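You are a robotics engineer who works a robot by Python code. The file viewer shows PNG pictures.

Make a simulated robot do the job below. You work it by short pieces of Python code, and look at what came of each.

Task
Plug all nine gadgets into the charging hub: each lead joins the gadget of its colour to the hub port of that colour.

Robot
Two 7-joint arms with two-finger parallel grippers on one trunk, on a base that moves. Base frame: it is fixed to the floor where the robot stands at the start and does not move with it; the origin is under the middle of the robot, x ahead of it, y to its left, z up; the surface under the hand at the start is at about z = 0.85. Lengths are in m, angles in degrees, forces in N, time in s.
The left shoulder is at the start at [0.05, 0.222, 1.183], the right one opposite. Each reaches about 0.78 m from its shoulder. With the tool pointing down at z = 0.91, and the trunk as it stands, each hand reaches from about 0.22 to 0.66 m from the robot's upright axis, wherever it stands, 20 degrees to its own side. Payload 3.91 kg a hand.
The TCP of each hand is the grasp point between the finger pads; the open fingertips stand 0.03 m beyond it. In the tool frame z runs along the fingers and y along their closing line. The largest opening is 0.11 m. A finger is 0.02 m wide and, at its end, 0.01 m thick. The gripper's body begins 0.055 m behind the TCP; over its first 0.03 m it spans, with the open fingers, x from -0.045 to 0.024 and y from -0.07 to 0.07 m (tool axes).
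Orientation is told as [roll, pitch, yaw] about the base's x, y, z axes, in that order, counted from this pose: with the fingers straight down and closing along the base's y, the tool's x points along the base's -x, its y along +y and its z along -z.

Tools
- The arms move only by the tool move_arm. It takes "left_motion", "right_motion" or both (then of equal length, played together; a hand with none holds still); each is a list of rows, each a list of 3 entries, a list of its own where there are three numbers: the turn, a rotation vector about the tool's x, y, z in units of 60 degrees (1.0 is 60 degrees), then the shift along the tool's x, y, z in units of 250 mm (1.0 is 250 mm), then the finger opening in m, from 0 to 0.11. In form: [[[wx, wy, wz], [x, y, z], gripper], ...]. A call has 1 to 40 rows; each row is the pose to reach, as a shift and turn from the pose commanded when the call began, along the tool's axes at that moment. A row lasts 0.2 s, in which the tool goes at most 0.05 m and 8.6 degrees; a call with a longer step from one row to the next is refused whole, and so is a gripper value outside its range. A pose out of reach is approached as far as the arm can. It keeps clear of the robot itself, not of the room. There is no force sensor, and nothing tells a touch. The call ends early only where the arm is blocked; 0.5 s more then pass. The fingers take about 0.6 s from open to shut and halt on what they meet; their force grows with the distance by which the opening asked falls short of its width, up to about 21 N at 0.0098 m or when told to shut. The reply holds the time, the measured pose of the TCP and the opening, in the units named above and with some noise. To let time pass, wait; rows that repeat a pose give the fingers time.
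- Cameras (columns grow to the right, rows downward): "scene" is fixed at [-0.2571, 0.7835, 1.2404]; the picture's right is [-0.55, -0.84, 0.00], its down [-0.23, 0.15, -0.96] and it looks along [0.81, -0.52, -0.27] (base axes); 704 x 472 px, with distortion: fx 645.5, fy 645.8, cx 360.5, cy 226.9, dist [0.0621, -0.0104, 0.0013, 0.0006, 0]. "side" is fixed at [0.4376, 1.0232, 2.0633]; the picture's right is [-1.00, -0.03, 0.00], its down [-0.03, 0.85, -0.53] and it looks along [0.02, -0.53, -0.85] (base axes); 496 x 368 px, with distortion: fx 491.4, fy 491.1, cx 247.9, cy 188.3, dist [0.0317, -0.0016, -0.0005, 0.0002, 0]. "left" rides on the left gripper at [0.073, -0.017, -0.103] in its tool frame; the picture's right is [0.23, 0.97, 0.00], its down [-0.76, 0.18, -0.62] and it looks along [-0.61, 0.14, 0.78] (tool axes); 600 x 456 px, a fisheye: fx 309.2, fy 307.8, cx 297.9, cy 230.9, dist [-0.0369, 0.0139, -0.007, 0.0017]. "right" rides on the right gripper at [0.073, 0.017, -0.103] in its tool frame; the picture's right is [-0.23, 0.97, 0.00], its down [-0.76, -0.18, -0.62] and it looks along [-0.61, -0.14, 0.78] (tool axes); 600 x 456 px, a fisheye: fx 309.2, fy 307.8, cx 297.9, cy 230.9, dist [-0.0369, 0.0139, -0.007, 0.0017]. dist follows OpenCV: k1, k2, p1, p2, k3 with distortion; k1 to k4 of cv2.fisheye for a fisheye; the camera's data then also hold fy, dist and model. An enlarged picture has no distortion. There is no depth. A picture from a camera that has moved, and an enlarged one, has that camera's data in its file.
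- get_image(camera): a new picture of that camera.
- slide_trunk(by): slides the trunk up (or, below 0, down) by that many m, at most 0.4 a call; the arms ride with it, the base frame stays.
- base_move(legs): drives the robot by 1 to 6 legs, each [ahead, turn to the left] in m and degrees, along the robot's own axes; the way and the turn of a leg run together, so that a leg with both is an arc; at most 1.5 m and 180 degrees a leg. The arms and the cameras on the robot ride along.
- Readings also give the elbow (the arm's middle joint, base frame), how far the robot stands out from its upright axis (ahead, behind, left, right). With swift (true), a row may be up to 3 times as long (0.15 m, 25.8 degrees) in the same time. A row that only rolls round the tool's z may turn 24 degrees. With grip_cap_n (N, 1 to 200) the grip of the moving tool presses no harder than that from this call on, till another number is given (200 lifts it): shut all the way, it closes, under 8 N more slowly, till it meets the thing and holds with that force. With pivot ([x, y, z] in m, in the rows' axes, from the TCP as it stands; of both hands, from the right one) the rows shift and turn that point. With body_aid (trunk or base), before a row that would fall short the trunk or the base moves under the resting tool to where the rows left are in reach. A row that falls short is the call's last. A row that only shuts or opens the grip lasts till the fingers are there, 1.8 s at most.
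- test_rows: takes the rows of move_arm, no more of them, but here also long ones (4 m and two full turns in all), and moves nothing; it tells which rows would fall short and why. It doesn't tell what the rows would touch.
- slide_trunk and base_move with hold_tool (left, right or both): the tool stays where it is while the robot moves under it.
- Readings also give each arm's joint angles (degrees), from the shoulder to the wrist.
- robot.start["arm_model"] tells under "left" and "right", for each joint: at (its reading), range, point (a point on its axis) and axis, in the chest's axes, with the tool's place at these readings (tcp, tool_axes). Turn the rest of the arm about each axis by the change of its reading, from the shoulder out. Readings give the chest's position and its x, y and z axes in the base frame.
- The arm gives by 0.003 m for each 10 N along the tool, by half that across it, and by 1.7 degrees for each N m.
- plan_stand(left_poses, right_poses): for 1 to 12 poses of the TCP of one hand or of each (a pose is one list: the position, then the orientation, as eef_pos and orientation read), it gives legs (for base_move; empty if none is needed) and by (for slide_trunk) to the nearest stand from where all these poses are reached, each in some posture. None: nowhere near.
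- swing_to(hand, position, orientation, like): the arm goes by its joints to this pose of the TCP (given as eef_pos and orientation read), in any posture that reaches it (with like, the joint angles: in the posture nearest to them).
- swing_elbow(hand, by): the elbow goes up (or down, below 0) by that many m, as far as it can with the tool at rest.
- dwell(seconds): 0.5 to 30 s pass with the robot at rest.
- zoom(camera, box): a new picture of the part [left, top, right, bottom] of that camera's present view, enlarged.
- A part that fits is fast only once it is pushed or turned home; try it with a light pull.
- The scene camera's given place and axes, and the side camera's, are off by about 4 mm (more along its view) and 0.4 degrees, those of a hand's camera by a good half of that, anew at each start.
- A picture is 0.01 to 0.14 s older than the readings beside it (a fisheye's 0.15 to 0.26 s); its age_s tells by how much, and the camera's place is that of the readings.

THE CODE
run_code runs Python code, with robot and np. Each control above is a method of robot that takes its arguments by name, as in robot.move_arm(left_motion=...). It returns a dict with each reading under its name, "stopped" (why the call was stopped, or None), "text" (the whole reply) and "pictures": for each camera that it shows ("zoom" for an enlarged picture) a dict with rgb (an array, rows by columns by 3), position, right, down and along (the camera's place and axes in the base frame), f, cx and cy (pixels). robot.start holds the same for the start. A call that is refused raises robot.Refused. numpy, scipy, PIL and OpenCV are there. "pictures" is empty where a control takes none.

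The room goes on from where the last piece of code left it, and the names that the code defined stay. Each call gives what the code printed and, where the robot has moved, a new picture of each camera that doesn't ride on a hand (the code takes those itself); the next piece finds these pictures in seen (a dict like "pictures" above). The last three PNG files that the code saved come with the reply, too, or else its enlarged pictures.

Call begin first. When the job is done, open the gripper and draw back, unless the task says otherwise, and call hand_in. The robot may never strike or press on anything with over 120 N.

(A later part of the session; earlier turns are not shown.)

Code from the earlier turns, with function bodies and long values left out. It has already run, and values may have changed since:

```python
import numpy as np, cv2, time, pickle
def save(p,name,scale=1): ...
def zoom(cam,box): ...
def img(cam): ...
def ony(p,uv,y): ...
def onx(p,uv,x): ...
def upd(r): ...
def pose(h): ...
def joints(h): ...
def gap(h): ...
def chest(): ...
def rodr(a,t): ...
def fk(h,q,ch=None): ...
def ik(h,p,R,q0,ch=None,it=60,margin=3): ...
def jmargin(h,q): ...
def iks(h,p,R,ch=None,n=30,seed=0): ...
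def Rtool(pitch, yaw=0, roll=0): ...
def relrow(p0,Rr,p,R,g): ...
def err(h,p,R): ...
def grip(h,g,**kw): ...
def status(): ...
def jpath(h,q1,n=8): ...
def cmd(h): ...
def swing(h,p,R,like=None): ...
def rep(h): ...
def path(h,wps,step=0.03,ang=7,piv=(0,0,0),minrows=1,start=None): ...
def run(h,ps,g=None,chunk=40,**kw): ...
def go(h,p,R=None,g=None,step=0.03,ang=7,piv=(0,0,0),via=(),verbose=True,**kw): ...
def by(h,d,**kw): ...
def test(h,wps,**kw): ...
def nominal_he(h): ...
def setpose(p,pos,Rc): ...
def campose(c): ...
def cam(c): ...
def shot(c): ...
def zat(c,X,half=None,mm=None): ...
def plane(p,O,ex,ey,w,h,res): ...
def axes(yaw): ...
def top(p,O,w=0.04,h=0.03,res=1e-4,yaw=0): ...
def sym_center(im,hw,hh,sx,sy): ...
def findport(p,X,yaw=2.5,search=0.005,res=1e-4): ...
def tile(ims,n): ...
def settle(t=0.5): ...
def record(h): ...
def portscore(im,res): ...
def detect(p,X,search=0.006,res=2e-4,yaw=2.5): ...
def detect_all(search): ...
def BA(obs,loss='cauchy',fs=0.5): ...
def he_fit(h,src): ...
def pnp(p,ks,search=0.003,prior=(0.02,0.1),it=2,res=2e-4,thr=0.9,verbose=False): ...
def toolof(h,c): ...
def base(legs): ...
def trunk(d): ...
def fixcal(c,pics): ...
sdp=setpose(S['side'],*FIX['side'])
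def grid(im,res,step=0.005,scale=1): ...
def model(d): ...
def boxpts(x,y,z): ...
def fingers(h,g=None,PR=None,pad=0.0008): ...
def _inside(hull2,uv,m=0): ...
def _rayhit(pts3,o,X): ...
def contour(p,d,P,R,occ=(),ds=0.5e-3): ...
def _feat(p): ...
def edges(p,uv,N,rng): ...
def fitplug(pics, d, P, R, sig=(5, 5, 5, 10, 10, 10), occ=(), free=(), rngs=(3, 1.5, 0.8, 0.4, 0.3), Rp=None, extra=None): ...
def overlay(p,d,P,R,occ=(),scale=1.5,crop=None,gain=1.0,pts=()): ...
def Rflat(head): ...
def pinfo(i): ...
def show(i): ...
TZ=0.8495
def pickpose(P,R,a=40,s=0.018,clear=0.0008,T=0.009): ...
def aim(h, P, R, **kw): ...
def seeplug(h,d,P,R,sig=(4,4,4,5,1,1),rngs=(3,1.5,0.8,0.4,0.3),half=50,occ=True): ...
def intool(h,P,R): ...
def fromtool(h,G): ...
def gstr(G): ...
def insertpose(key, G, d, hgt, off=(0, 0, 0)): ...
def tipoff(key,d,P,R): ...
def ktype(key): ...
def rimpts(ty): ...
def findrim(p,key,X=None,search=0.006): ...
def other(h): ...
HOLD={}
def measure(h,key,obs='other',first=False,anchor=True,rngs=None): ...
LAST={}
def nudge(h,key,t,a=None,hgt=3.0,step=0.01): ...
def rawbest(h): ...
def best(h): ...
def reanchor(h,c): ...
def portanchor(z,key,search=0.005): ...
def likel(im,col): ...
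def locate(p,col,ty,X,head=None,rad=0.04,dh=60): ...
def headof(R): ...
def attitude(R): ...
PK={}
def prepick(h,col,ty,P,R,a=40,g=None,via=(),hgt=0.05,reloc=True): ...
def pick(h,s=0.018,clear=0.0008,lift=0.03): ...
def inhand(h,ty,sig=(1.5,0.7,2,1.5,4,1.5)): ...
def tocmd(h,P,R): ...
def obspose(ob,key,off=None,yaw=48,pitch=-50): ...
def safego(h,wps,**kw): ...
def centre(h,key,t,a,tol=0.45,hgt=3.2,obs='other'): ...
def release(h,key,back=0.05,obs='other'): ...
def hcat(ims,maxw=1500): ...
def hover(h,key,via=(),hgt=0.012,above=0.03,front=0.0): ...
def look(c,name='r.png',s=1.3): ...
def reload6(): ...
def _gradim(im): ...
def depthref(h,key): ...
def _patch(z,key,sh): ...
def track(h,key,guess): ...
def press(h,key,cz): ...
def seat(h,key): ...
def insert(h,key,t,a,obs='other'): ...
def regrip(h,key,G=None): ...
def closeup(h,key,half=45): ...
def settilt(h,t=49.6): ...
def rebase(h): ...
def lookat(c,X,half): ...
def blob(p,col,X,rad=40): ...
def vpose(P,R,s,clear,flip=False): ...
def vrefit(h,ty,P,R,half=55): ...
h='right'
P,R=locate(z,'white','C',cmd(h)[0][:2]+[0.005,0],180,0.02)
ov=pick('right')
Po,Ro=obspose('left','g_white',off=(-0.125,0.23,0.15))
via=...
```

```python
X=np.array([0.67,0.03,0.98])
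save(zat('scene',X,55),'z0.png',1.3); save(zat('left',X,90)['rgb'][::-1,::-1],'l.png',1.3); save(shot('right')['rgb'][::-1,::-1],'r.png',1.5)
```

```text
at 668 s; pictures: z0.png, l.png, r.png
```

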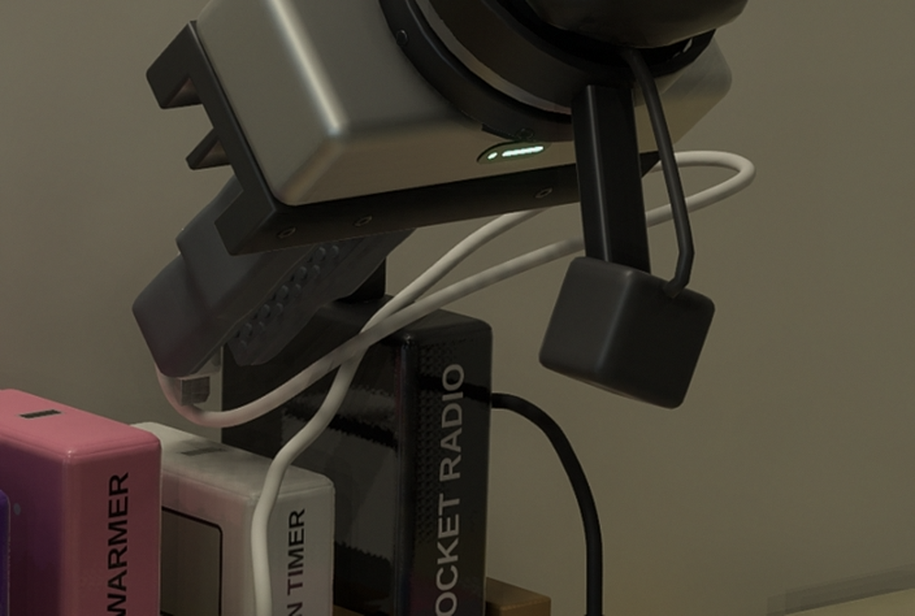

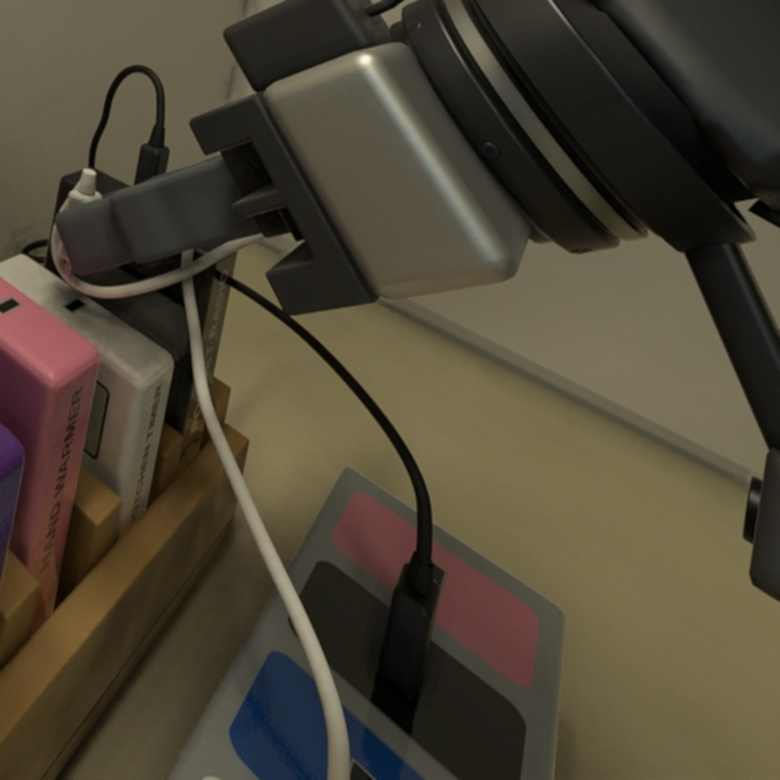

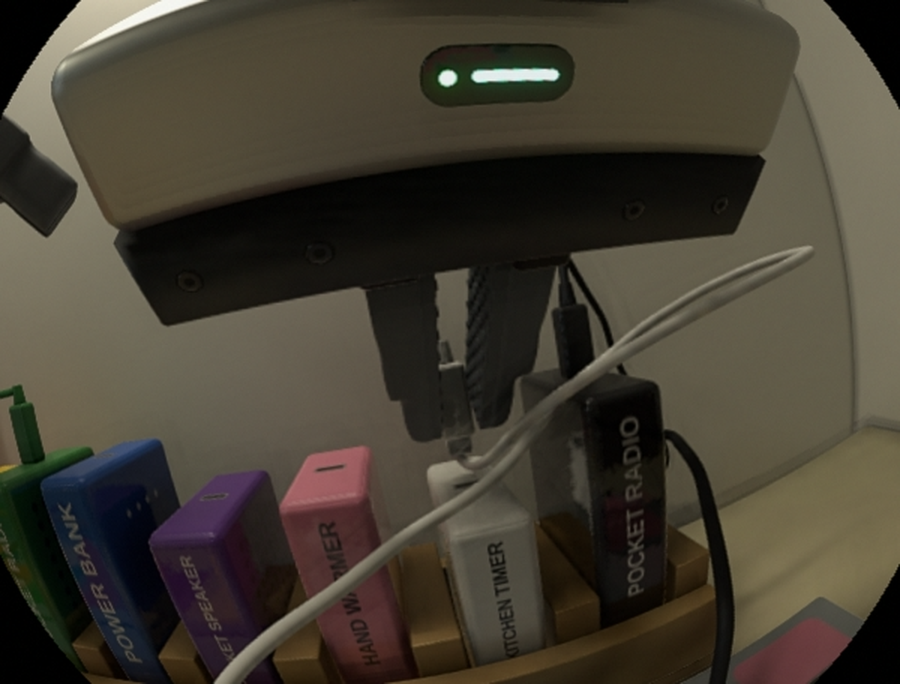

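```python
h='right'; P0,R0_=cmd(h); G=HOLD[h]; tailv=G[0]-0.035*G[1][:,2]; T0=P0+R0_@tailv; print(T0)
R1=Rtool(-8,-10); P1=T0+[-0.008,0.004,0.004]-R1@tailv
print(test(h,[(P1,R1)],piv=tailv)); go(h,P1,R1,piv=tailv,ang=6); settle()
save(zat('scene',X,55),'z0.png',1.3); save(zat('left',X,90)['rgb'][::-1,::-1],'l.png',1.3); save(shot('right')['rgb'][::-1,::-1],'r.png',1.5)
```

```text
[0.7171 0.069  0.994 ]
every row is in reach
right cmd [0.6859 0.0771 1.0126] [  0.  -8. -10.] err [1.64 0.19 1.54] [-0.07  0.72 -0.43] gap 0.0108 q [ 89.   41.6 -95.7  84.7  83.5 -79.8  57.8] elb [ 0.45 -0.11  1.23]
at 671 s; pictures: scene, side, z0.png, l.png, r.png
```

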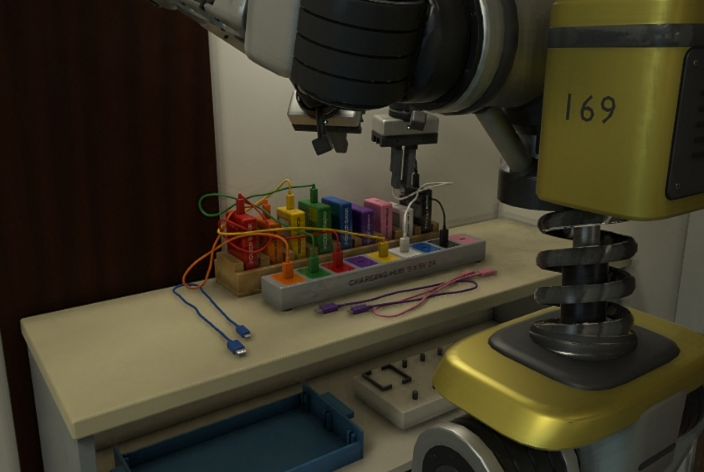

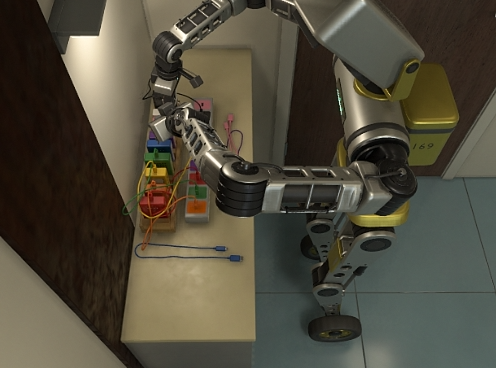

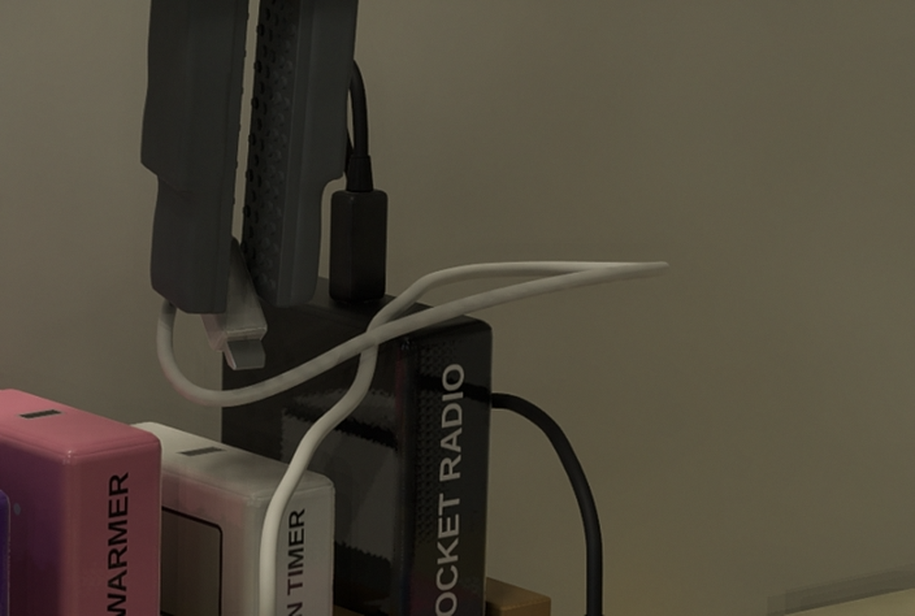

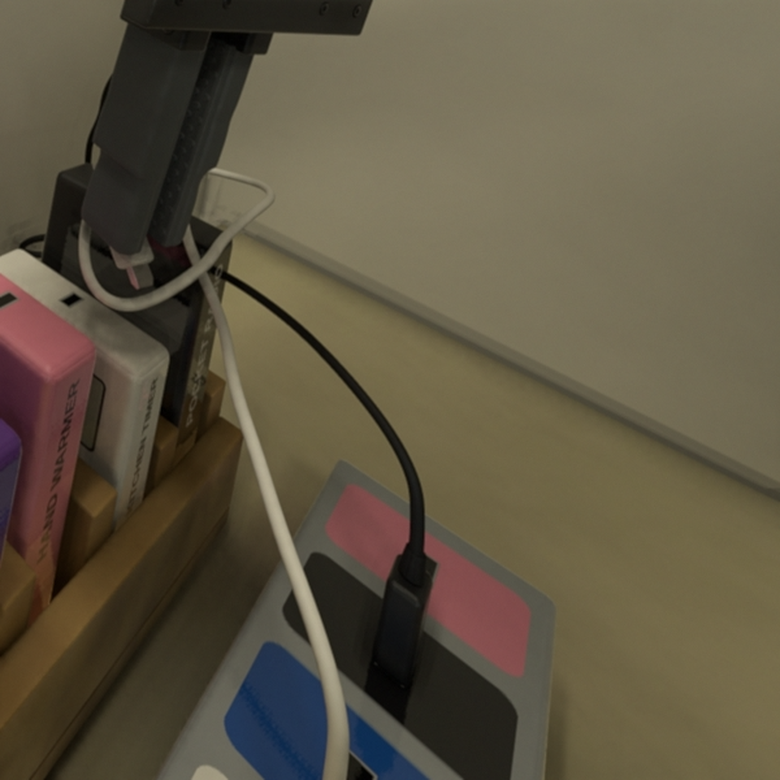

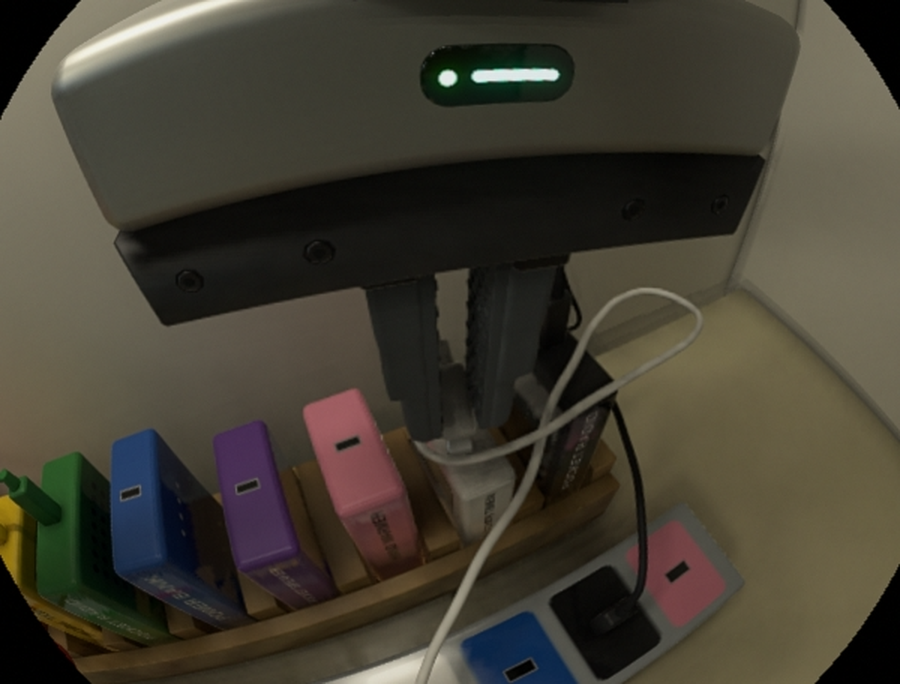

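```python
im=top(sdp,(0.62,-0.15,TZ+0.003),0.36,0.36,5e-4); save(im,'z0.png')
print(sdp['rgb'].shape)
import os; print(sorted(os.listdir('.')))
```

```text
(368, 496, 3)
['.link', '.mark', '.new', '.shown', 'l.png', 'left.png', 'lib.py', 'lib10.py', 'lib11.py', 'lib12.py', 'lib2.py', 'lib3.py', 'lib4.py', 'lib5.py', 'lib6.py', 'lib7.py', 'lib8.py', 'lib9.py', 'now.json', 'pics', 'printed.txt', 'r.png', 'right.png', 't.png', 'top.png', 'z0.png', 'z1.png', 'z2.png', 'z3.png']
at 671 s; pictures: z0.png
```

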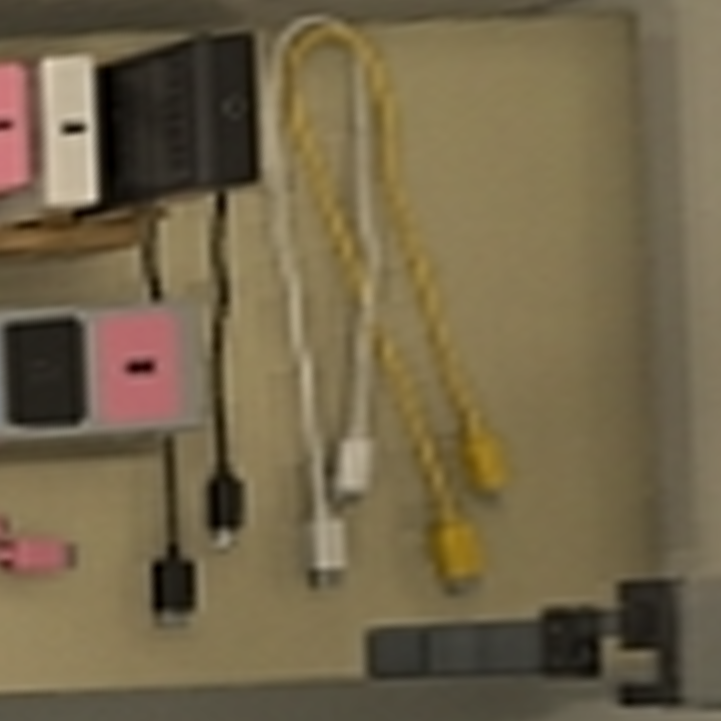

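```python
OBS=cmd('left'); go('left',OBS[0]+[-0.06,0.09,0.04],OBS[1])
safego(h,[(np.array([0.68,0.11,1.07]),Rtool(-25,0)),(np.array([0.72,0.15,1.08]),Rtool(-50,2.5))],step=0.02,ang=6); settle()
X=np.array([0.69,0.06,1.0]); a1=zat('scene',X,60)['rgb']; b1=zat('left',X,80)['rgb'][::-1,::-1]
safego(h,[(np.array([0.724,0.13,1.035]),Rtool(-50,2.5)),(np.array([0.724,0.10,1.02]),Rtool(-50,2.5))],step=0.015,ang=6); settle()
a2=zat('scene',X,60)['rgb']; b2=zat('left',X,80)['rgb'][::-1,::-1]
save(hcat([a1,b1]),'z0.png'); save(hcat([a2,b2]),'z1.png'); save(shot('right')['rgb'][::-1,::-1],'r.png',1.5)
```

```text
left cmd [0.6222 0.3079 1.1235] [  0. -50. -48.] err [-3.08 -2.19  2.37] [-0.1  -0.34 -0.47] gap 0.0001 q [ 118.    32.1 -121.3  114.6   63.9  -24.6   53.4] elb [0.41 0.66 1.35]
right cmd [0.72 0.15 1.08] [ -0.  -50.    2.5] err [2.6 1.2 1.1] [ 0.04  0.7  -0.22] gap 0.0108 q [ 92.3  42.1 -98.6 106.4  41.1 -66.4  79. ] elb [ 0.45 -0.11  1.24]
right cmd [0.724 0.1   1.02 ] [ -0.  -50.    2.5] err [-0.8  0.1  1.6] [ 0.03  0.8  -0.22] gap 0.0108 q [  85.5   48.7 -102.   105.3   32.7  -57.1   80.1] elb [ 0.43 -0.14  1.22]
at 677 s; pictures: scene, side, z0.png, z1.png, r.png
```

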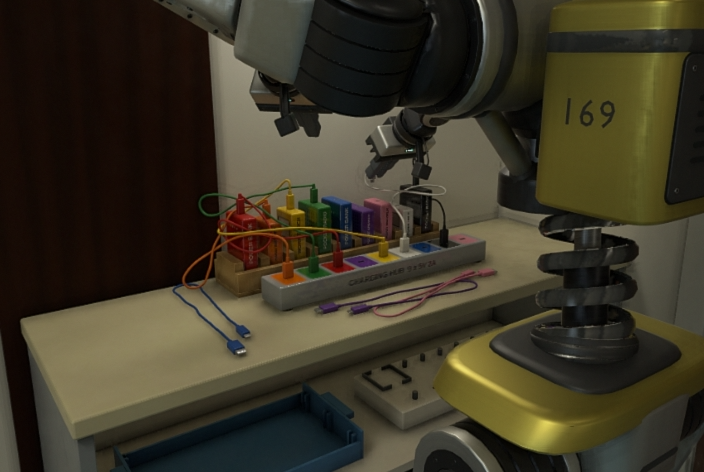

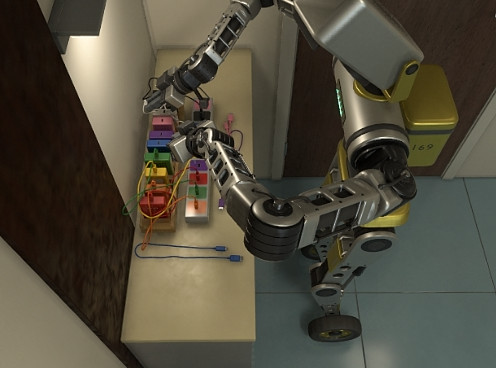

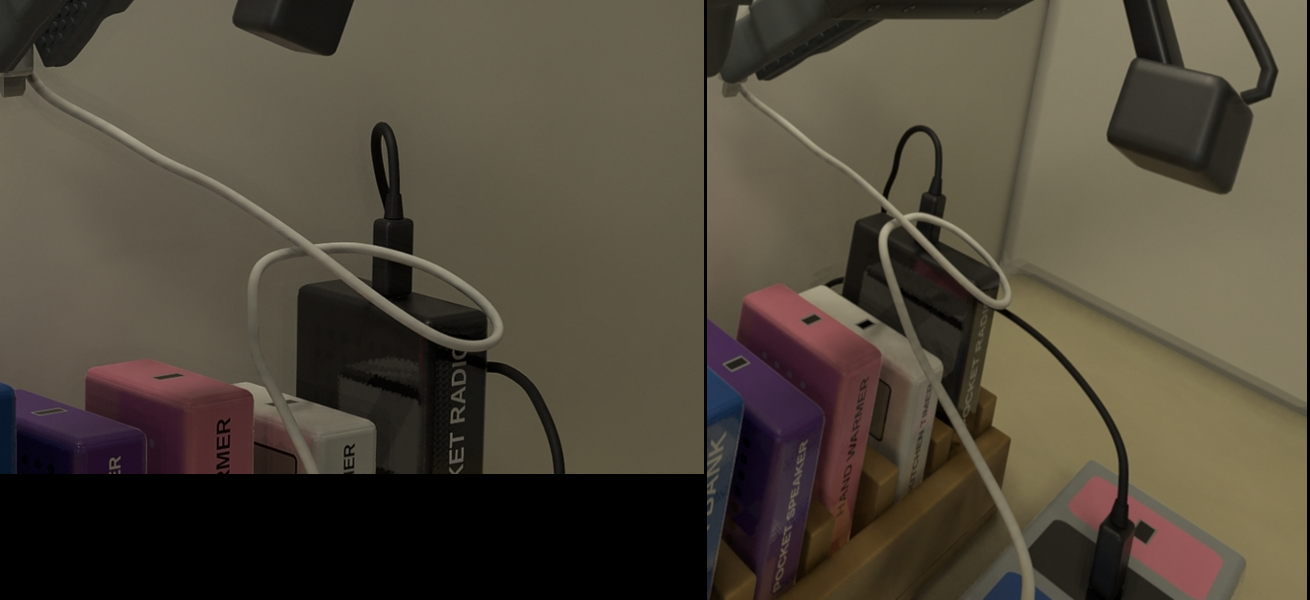

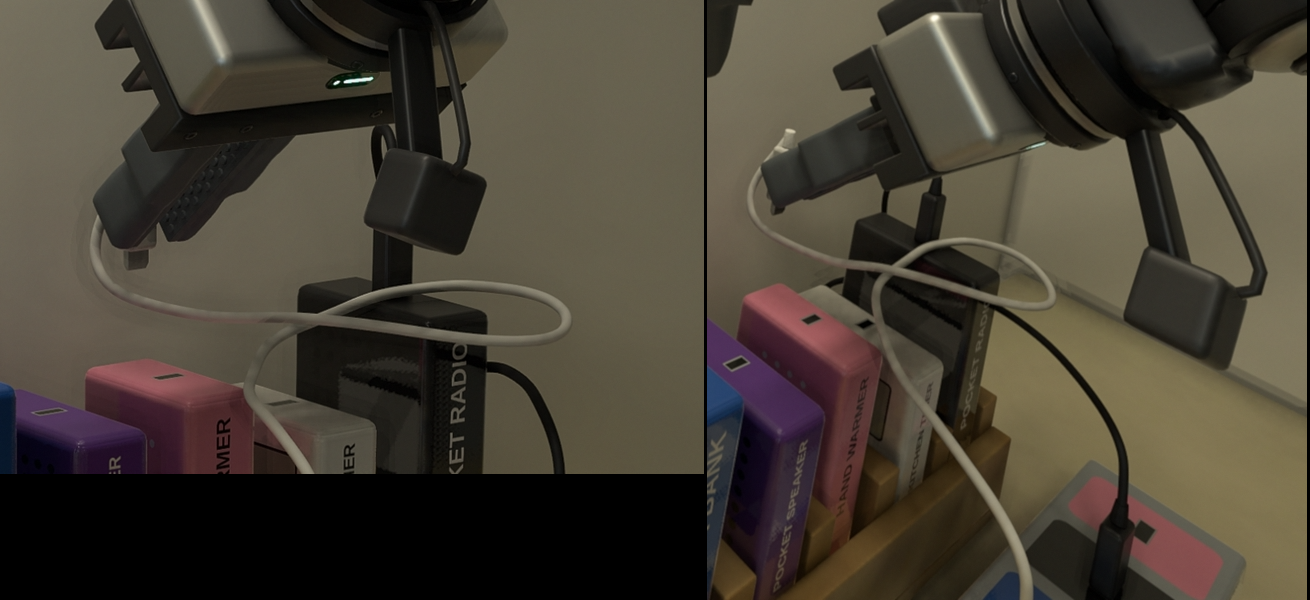

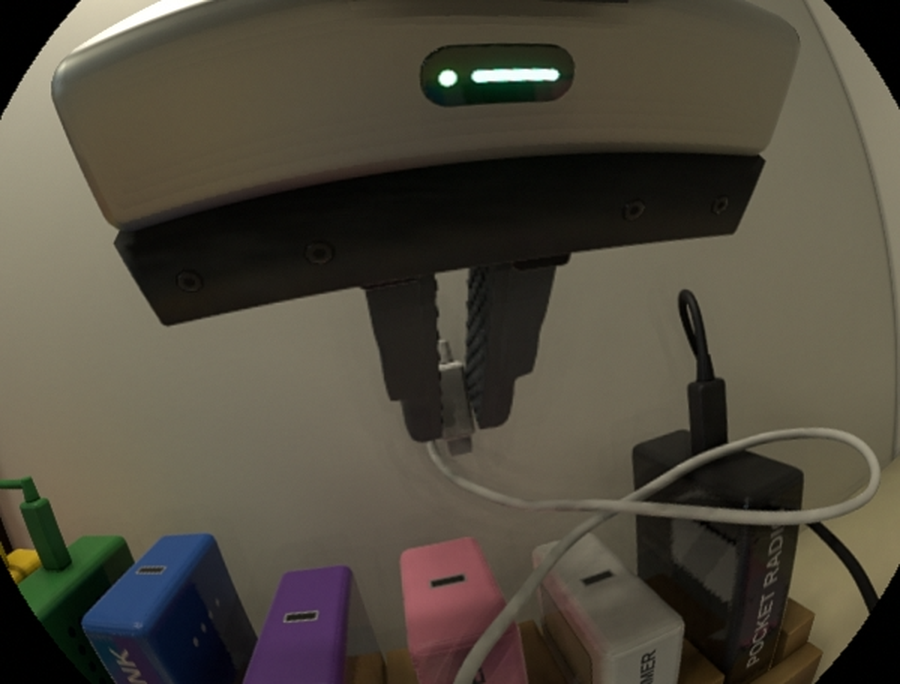

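```python
go('left',OBS[0]+[-0.09,0.16,0.04],OBS[1])
safego(h,[(np.array([0.70,0.15,1.02]),Rtool(-50,-5)),(np.array([0.685,0.195,1.018]),Rtool(-50,-12))],step=0.015,ang=6); settle()
X=np.array([0.69,0.11,1.0]); a1=zat('scene',X,65)['rgb']; b1=zat('left',X,80)['rgb'][::-1,::-1]
save(hcat([a1,b1]),'z0.png'); save(shot('right')['rgb'][::-1,::-1],'r.png',1.5)
```

```text
left cmd [0.5922 0.3779 1.1235] [  0. -50. -48.] err [-3.98  0.51  2.87] [-0.24 -0.64 -0.22] gap 0.0001 q [ 122.3   48.3 -125.   124.1   72.   -24.4   38.2] elb [0.35 0.72 1.34]
right cmd [0.685 0.195 1.018] [ -0. -50. -12.] err [ 2.4 -1.2 -1.1] [-0.11  0.43 -0.33] gap 0.0108 q [ 81.5  28.3 -99.  104.1  29.8 -85.4  99.8] elb [ 0.48 -0.05  1.2 ]
at 680 s; pictures: scene, side, z0.png, r.png
```

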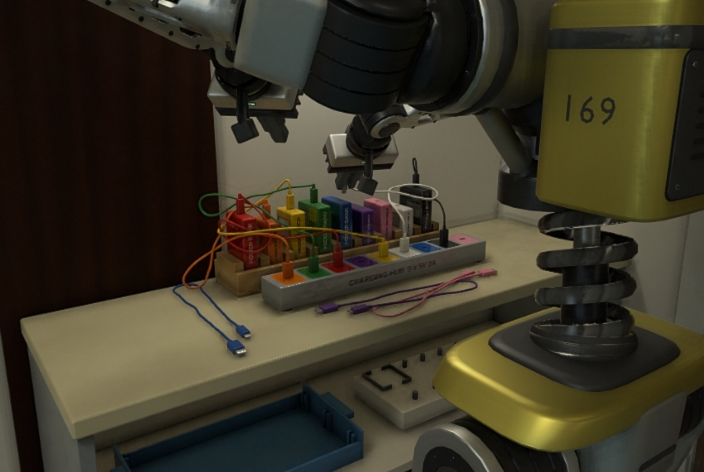

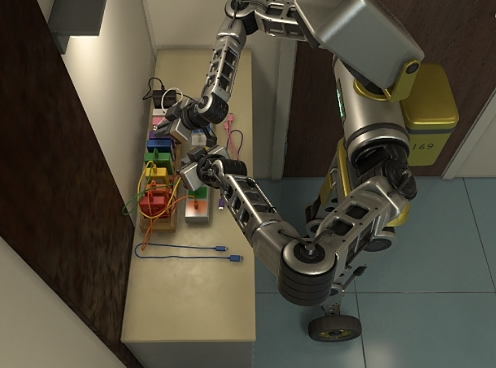

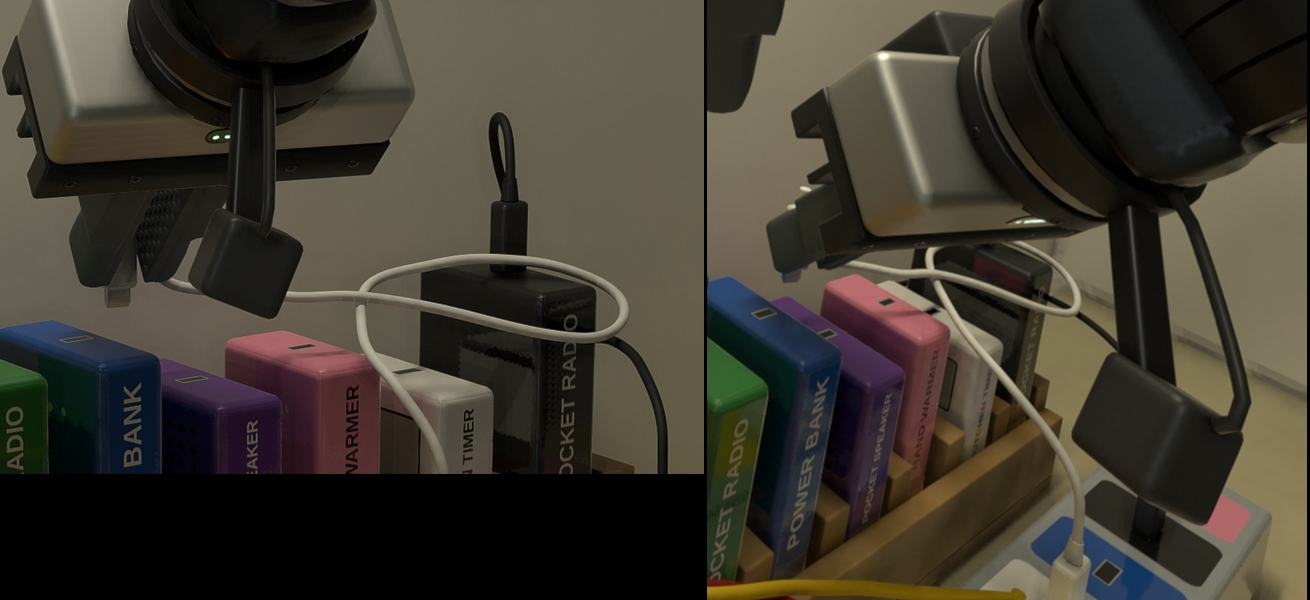

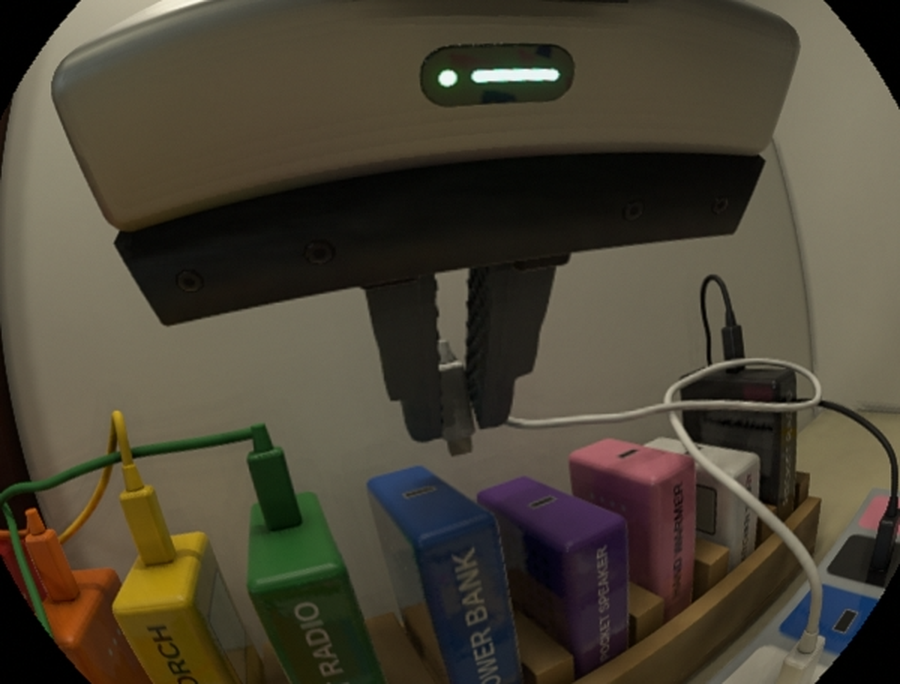

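```python
R5=Rtool(-50,2.5)
safego(h,[(np.array([0.66,0.12,1.05]),R5),(np.array([0.62,0.03,1.05]),Rtool(-45,2.5)),(np.array([0.61,-0.07,1.01]),Rtool(-40,2.5)),(np.array([0.63,-0.12,0.97]),Rtool(-40,2.5)),(np.array([0.72,-0.13,0.98]),Rtool(-45,2.5))],step=0.02,ang=6); settle()
go('left',OBS[0]+[-0.06,0.06,0.04],OBS[1])
X=np.array([0.69,0.0,0.98]); a1=zat('scene',X,65)['rgb']; b1=zat('left',X,80)['rgb'][::-1,::-1]
save(hcat([a1,b1]),'z0.png'); save(shot('right')['rgb'][::-1,::-1],'r.png',1.5)
```

```text
right cmd [ 0.72 -0.13  0.98] [ -0.  -45.    2.5] err [ 0.5 -0.8  1.4] [-0.23  0.39 -0.31] gap 0.0108 q [  82.6   72.2 -104.5   89.2   59.2  -28.4   39.1] elb [ 0.33 -0.21  1.22]
left cmd [0.6222 0.2779 1.1235] [  0. -50. -48.] err [1.22 2.11 1.17] [-0.09 -0.51 -0.22] gap 0.0001 q [ 112.9   28.6 -115.4  111.5   63.2  -29.1   53.4] elb [0.43 0.64 1.34]
at 687 s; pictures: scene, side, z0.png, r.png
```

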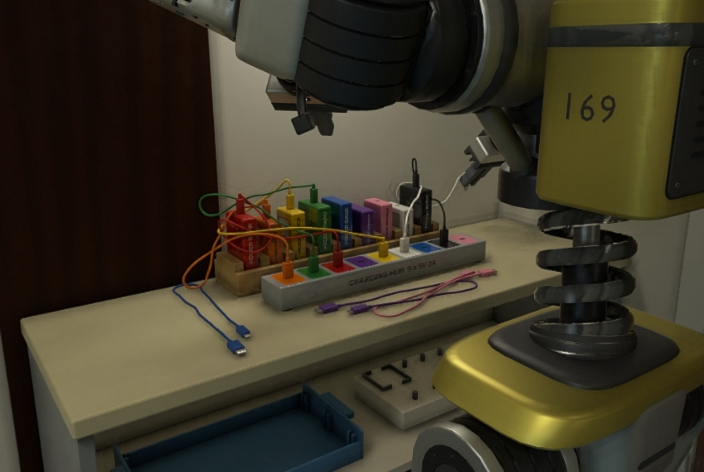

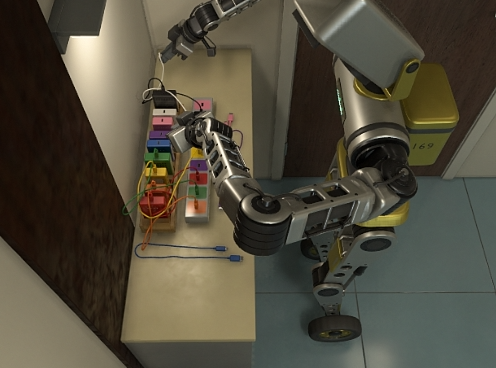

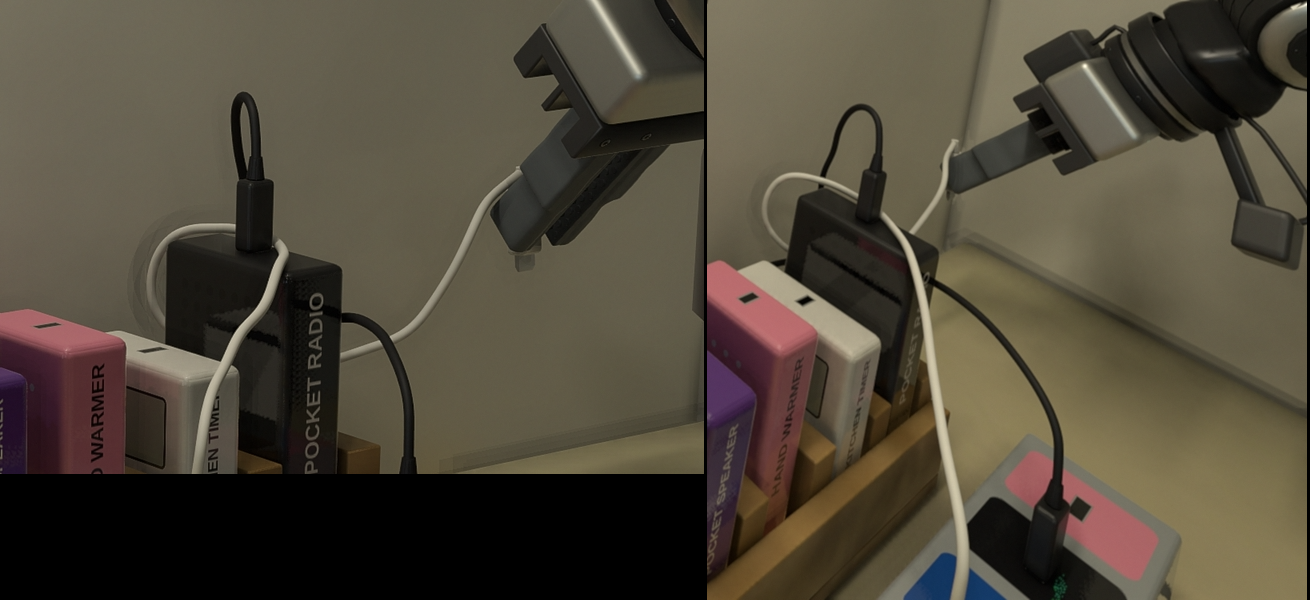

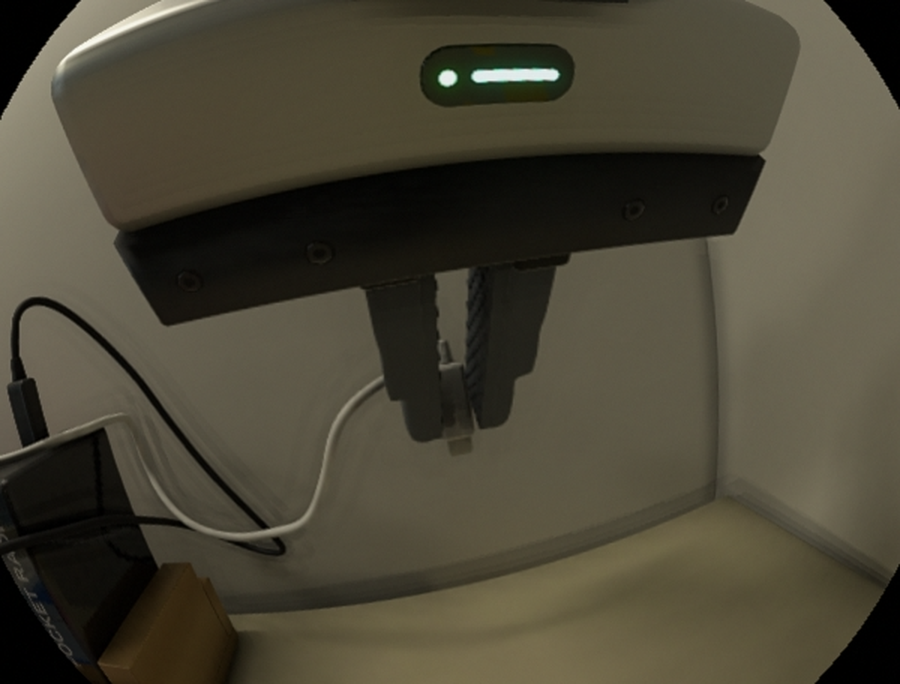

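```python
safego(h,[(np.array([0.68,-0.10,1.0]),R5),(np.array([0.662,-0.04,1.026]),R5),(np.array([0.662,0.02,1.026]),R5)],step=0.015,ang=6); settle()
X=np.array([0.69,0.02,0.98]); a1=zat('scene',X,65)['rgb']; b1=zat('left',X,80)['rgb'][::-1,::-1]
safego(h,[(np.array([0.662,0.066,1.024]),R5),(np.array([0.672,0.072,1.0]),R5)],step=0.012,ang=6); settle()
a2=zat('scene',X,65)['rgb']; b2=zat('left',X,80)['rgb'][::-1,::-1]
save(hcat([a1,b1]),'z0.png'); save(hcat([a2,b2]),'z1.png'); save(shot('right')['rgb'][::-1,::-1],'r.png',1.5)
```

```text
right cmd [0.662 0.02  1.026] [ -0.  -50.    2.5] err [ 3.1 -1.   0.1] [-0.37  0.88 -0.08] gap 0.0108 q [ 80.3  68.8 -97.8 119.3  30.2 -54.   74.2] elb [ 0.35 -0.21  1.22]
right cmd [0.672 0.072 1.   ] [ -0.  -50.    2.5] err [0.8 2.9 0.6] [-0.3   0.99 -0.2 ] gap 0.0108 q [  80.8   58.  -101.1  116.8   26.2  -59.5   82.4] elb [ 0.39 -0.17  1.2 ]
at 693 s; pictures: scene, side, z0.png, z1.png, r.png
```

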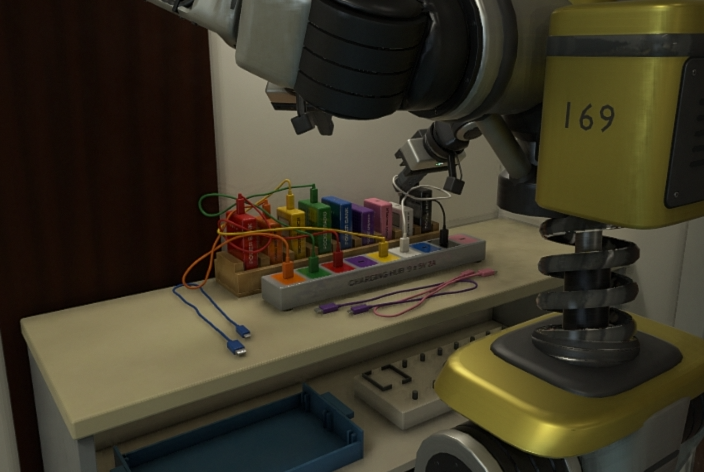

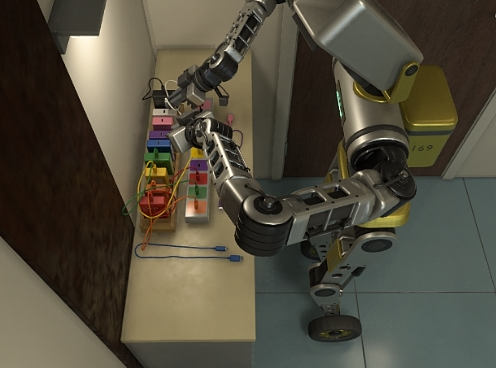

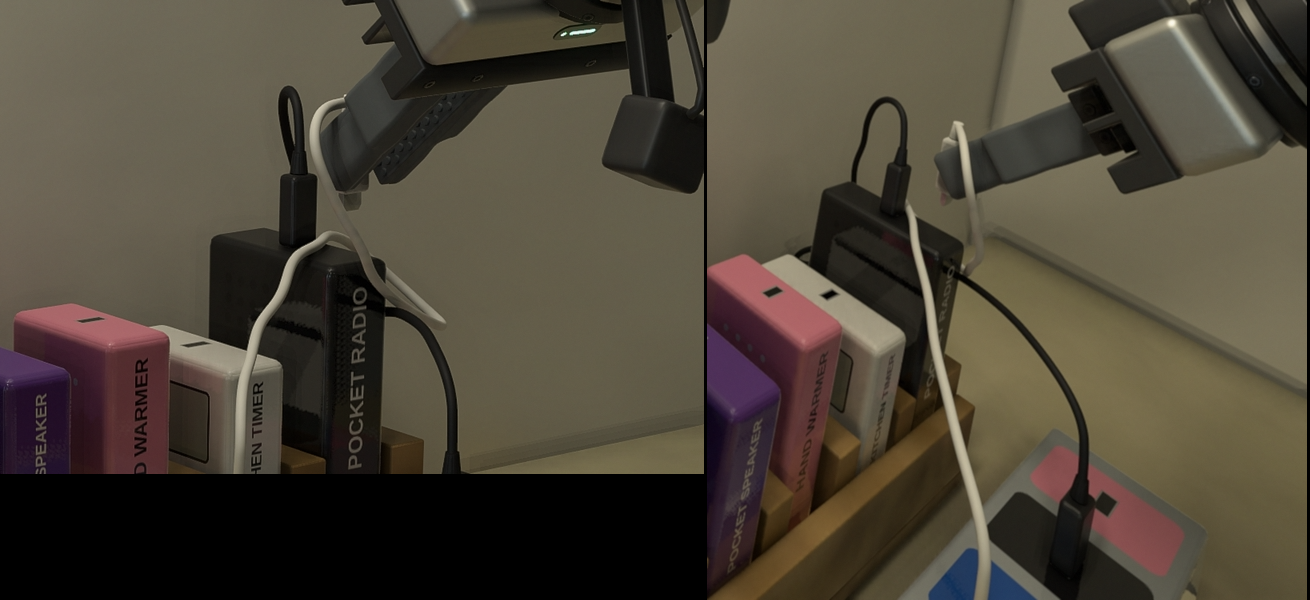

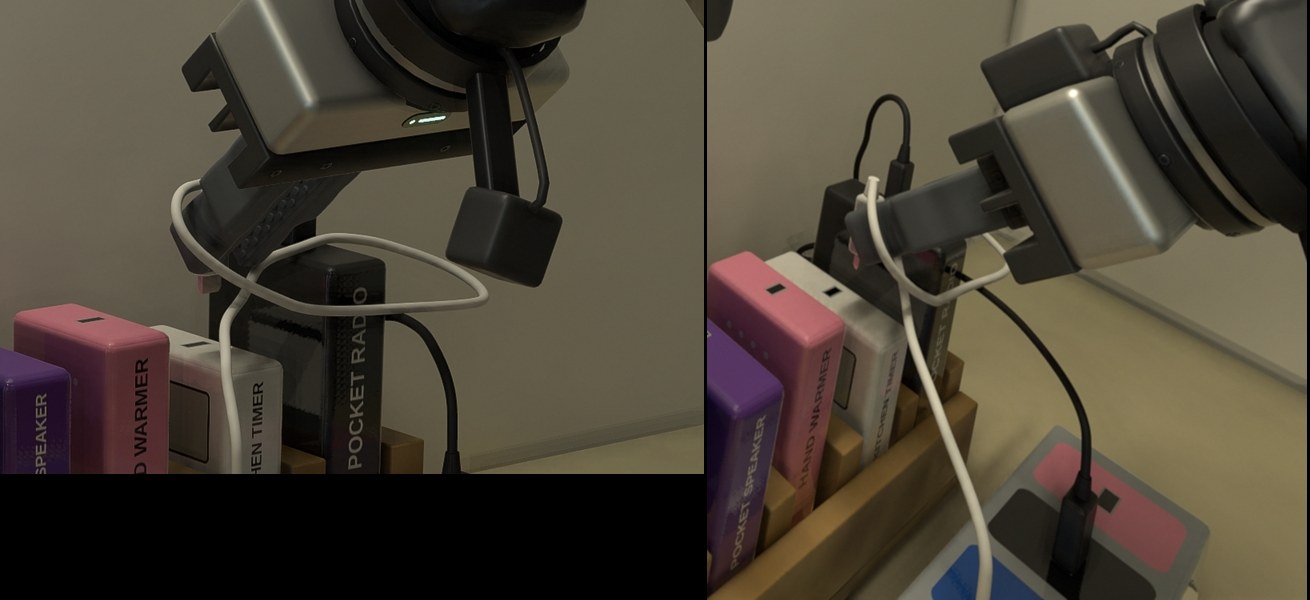

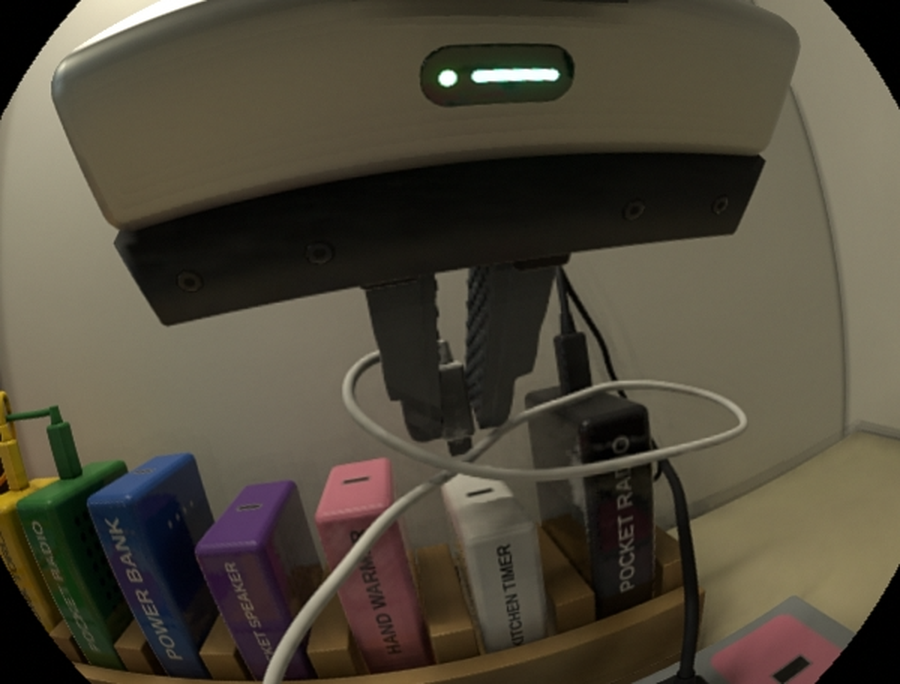

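```python
go('left',*OBS)
hover('right','g_white',hgt=0.012,above=0.008)
t,a=measure('right','g_white',first=True); save(hcat(LAST['ims']+LAST['vs']),'z0.png'); rep('right'); save(shot('right')['rgb'][::-1,::-1],'r.png',1.5)
```

```text
left cmd [0.6822 0.2179 1.0835] [  0. -50. -48.] err [-3.08 -0.99  0.87] [-0.02 -0.28 -0.37] gap 0.0001 q [ 106.4   13.  -116.4   91.    68.2  -24.4   48.6] elb [0.46 0.57 1.31]
right cmd [0.6865 0.0671 0.9871] [  0.3 -51.8   2.1] err [2.5  2.83 0.77] [-0.07  0.75 -0.27] gap 0.0108 q [  77.9   56.9 -100.8  112.8   21.4  -56.4   84.5] elb [ 0.39 -0.17  1.19]
tip [1.84 0.24 8.77] ang [ 0.2 -0.1 -0.2] rim 0.15 0.71 inl 0.97 n 108 in hand [ 6.08 -0.13 39.62] tilt 51.5 side -0.0 twist -0.1
right cmd [0.6865 0.0671 0.9871] [  0.3 -51.8   2.1] err [2.4  2.83 0.57] [-0.07  0.75 -0.27] gap 0.0108 q [  77.9   56.9 -100.8  112.8   21.5  -56.4   84.5] elb [ 0.39 -0.17  1.19]
at 696 s; pictures: scene, side, z0.png, r.png
```

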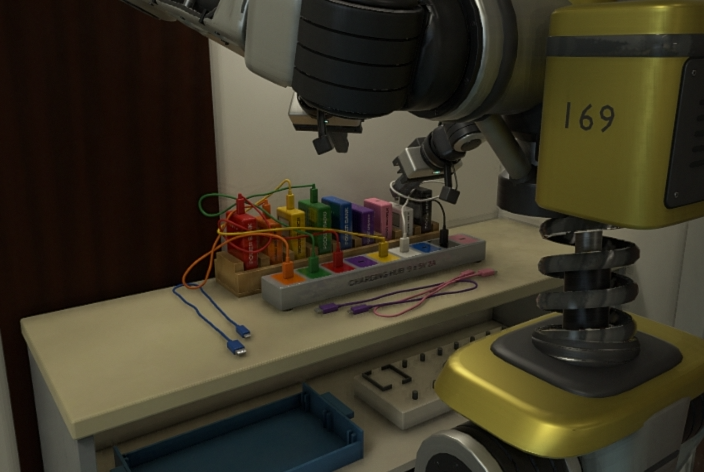

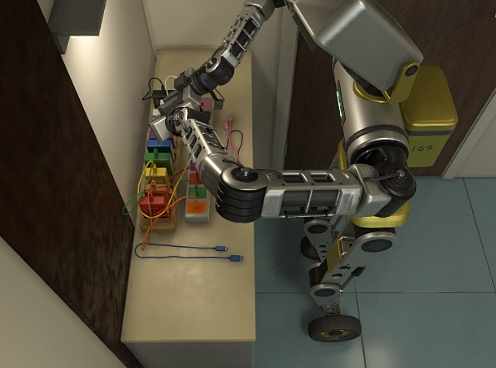

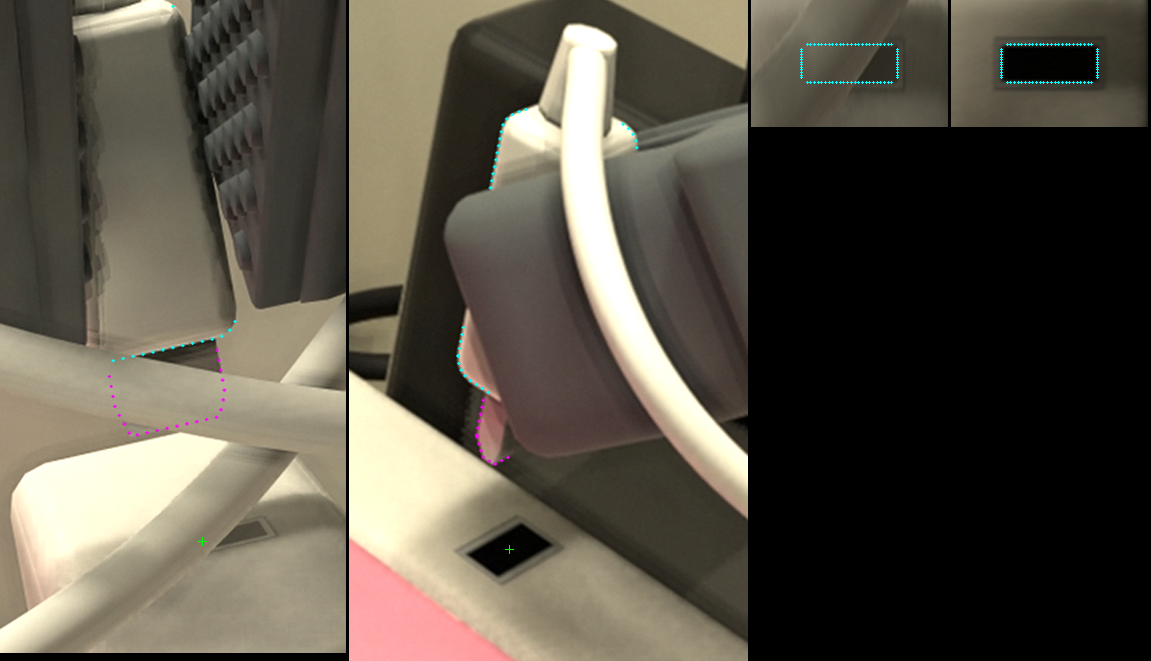

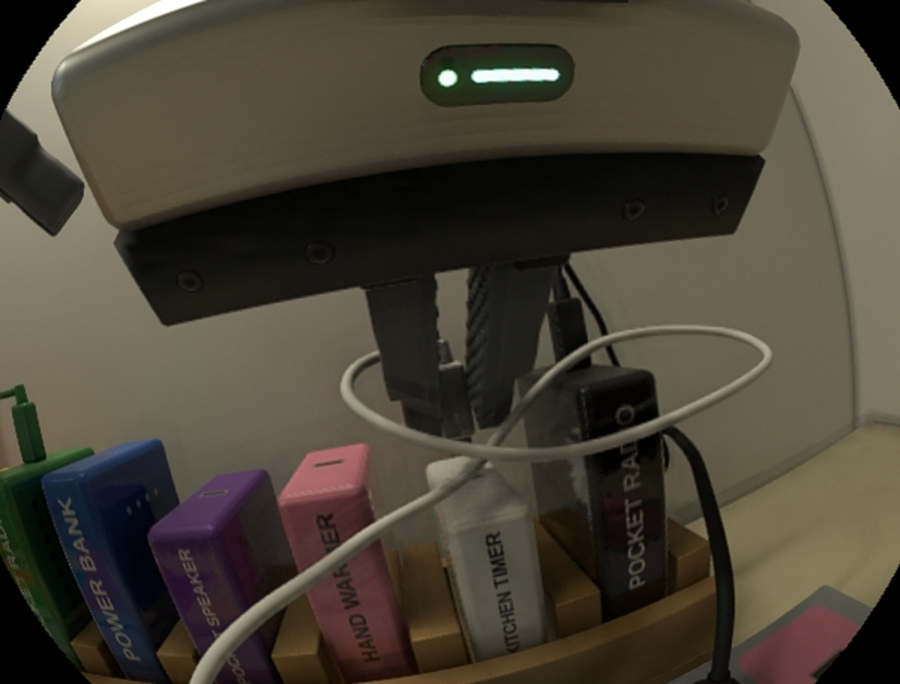

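```python
nudge(h,'g_white',t,None,hgt=3.5); settle(); t,a=measure(h,'g_white',anchor=False); save(hcat(LAST['ims']+LAST['vs']),'z0.png')
```

```text
tip [-0.37 -1.06  3.97] ang [ 0.6  0.3 -0.4] rim 0.40 0.00 inl 0.90 n 107 in hand [ 6.05 -0.19 39.58] tilt 51.9 side 0.4 twist 0.0
at 697 s; pictures: scene, side, z0.png
```

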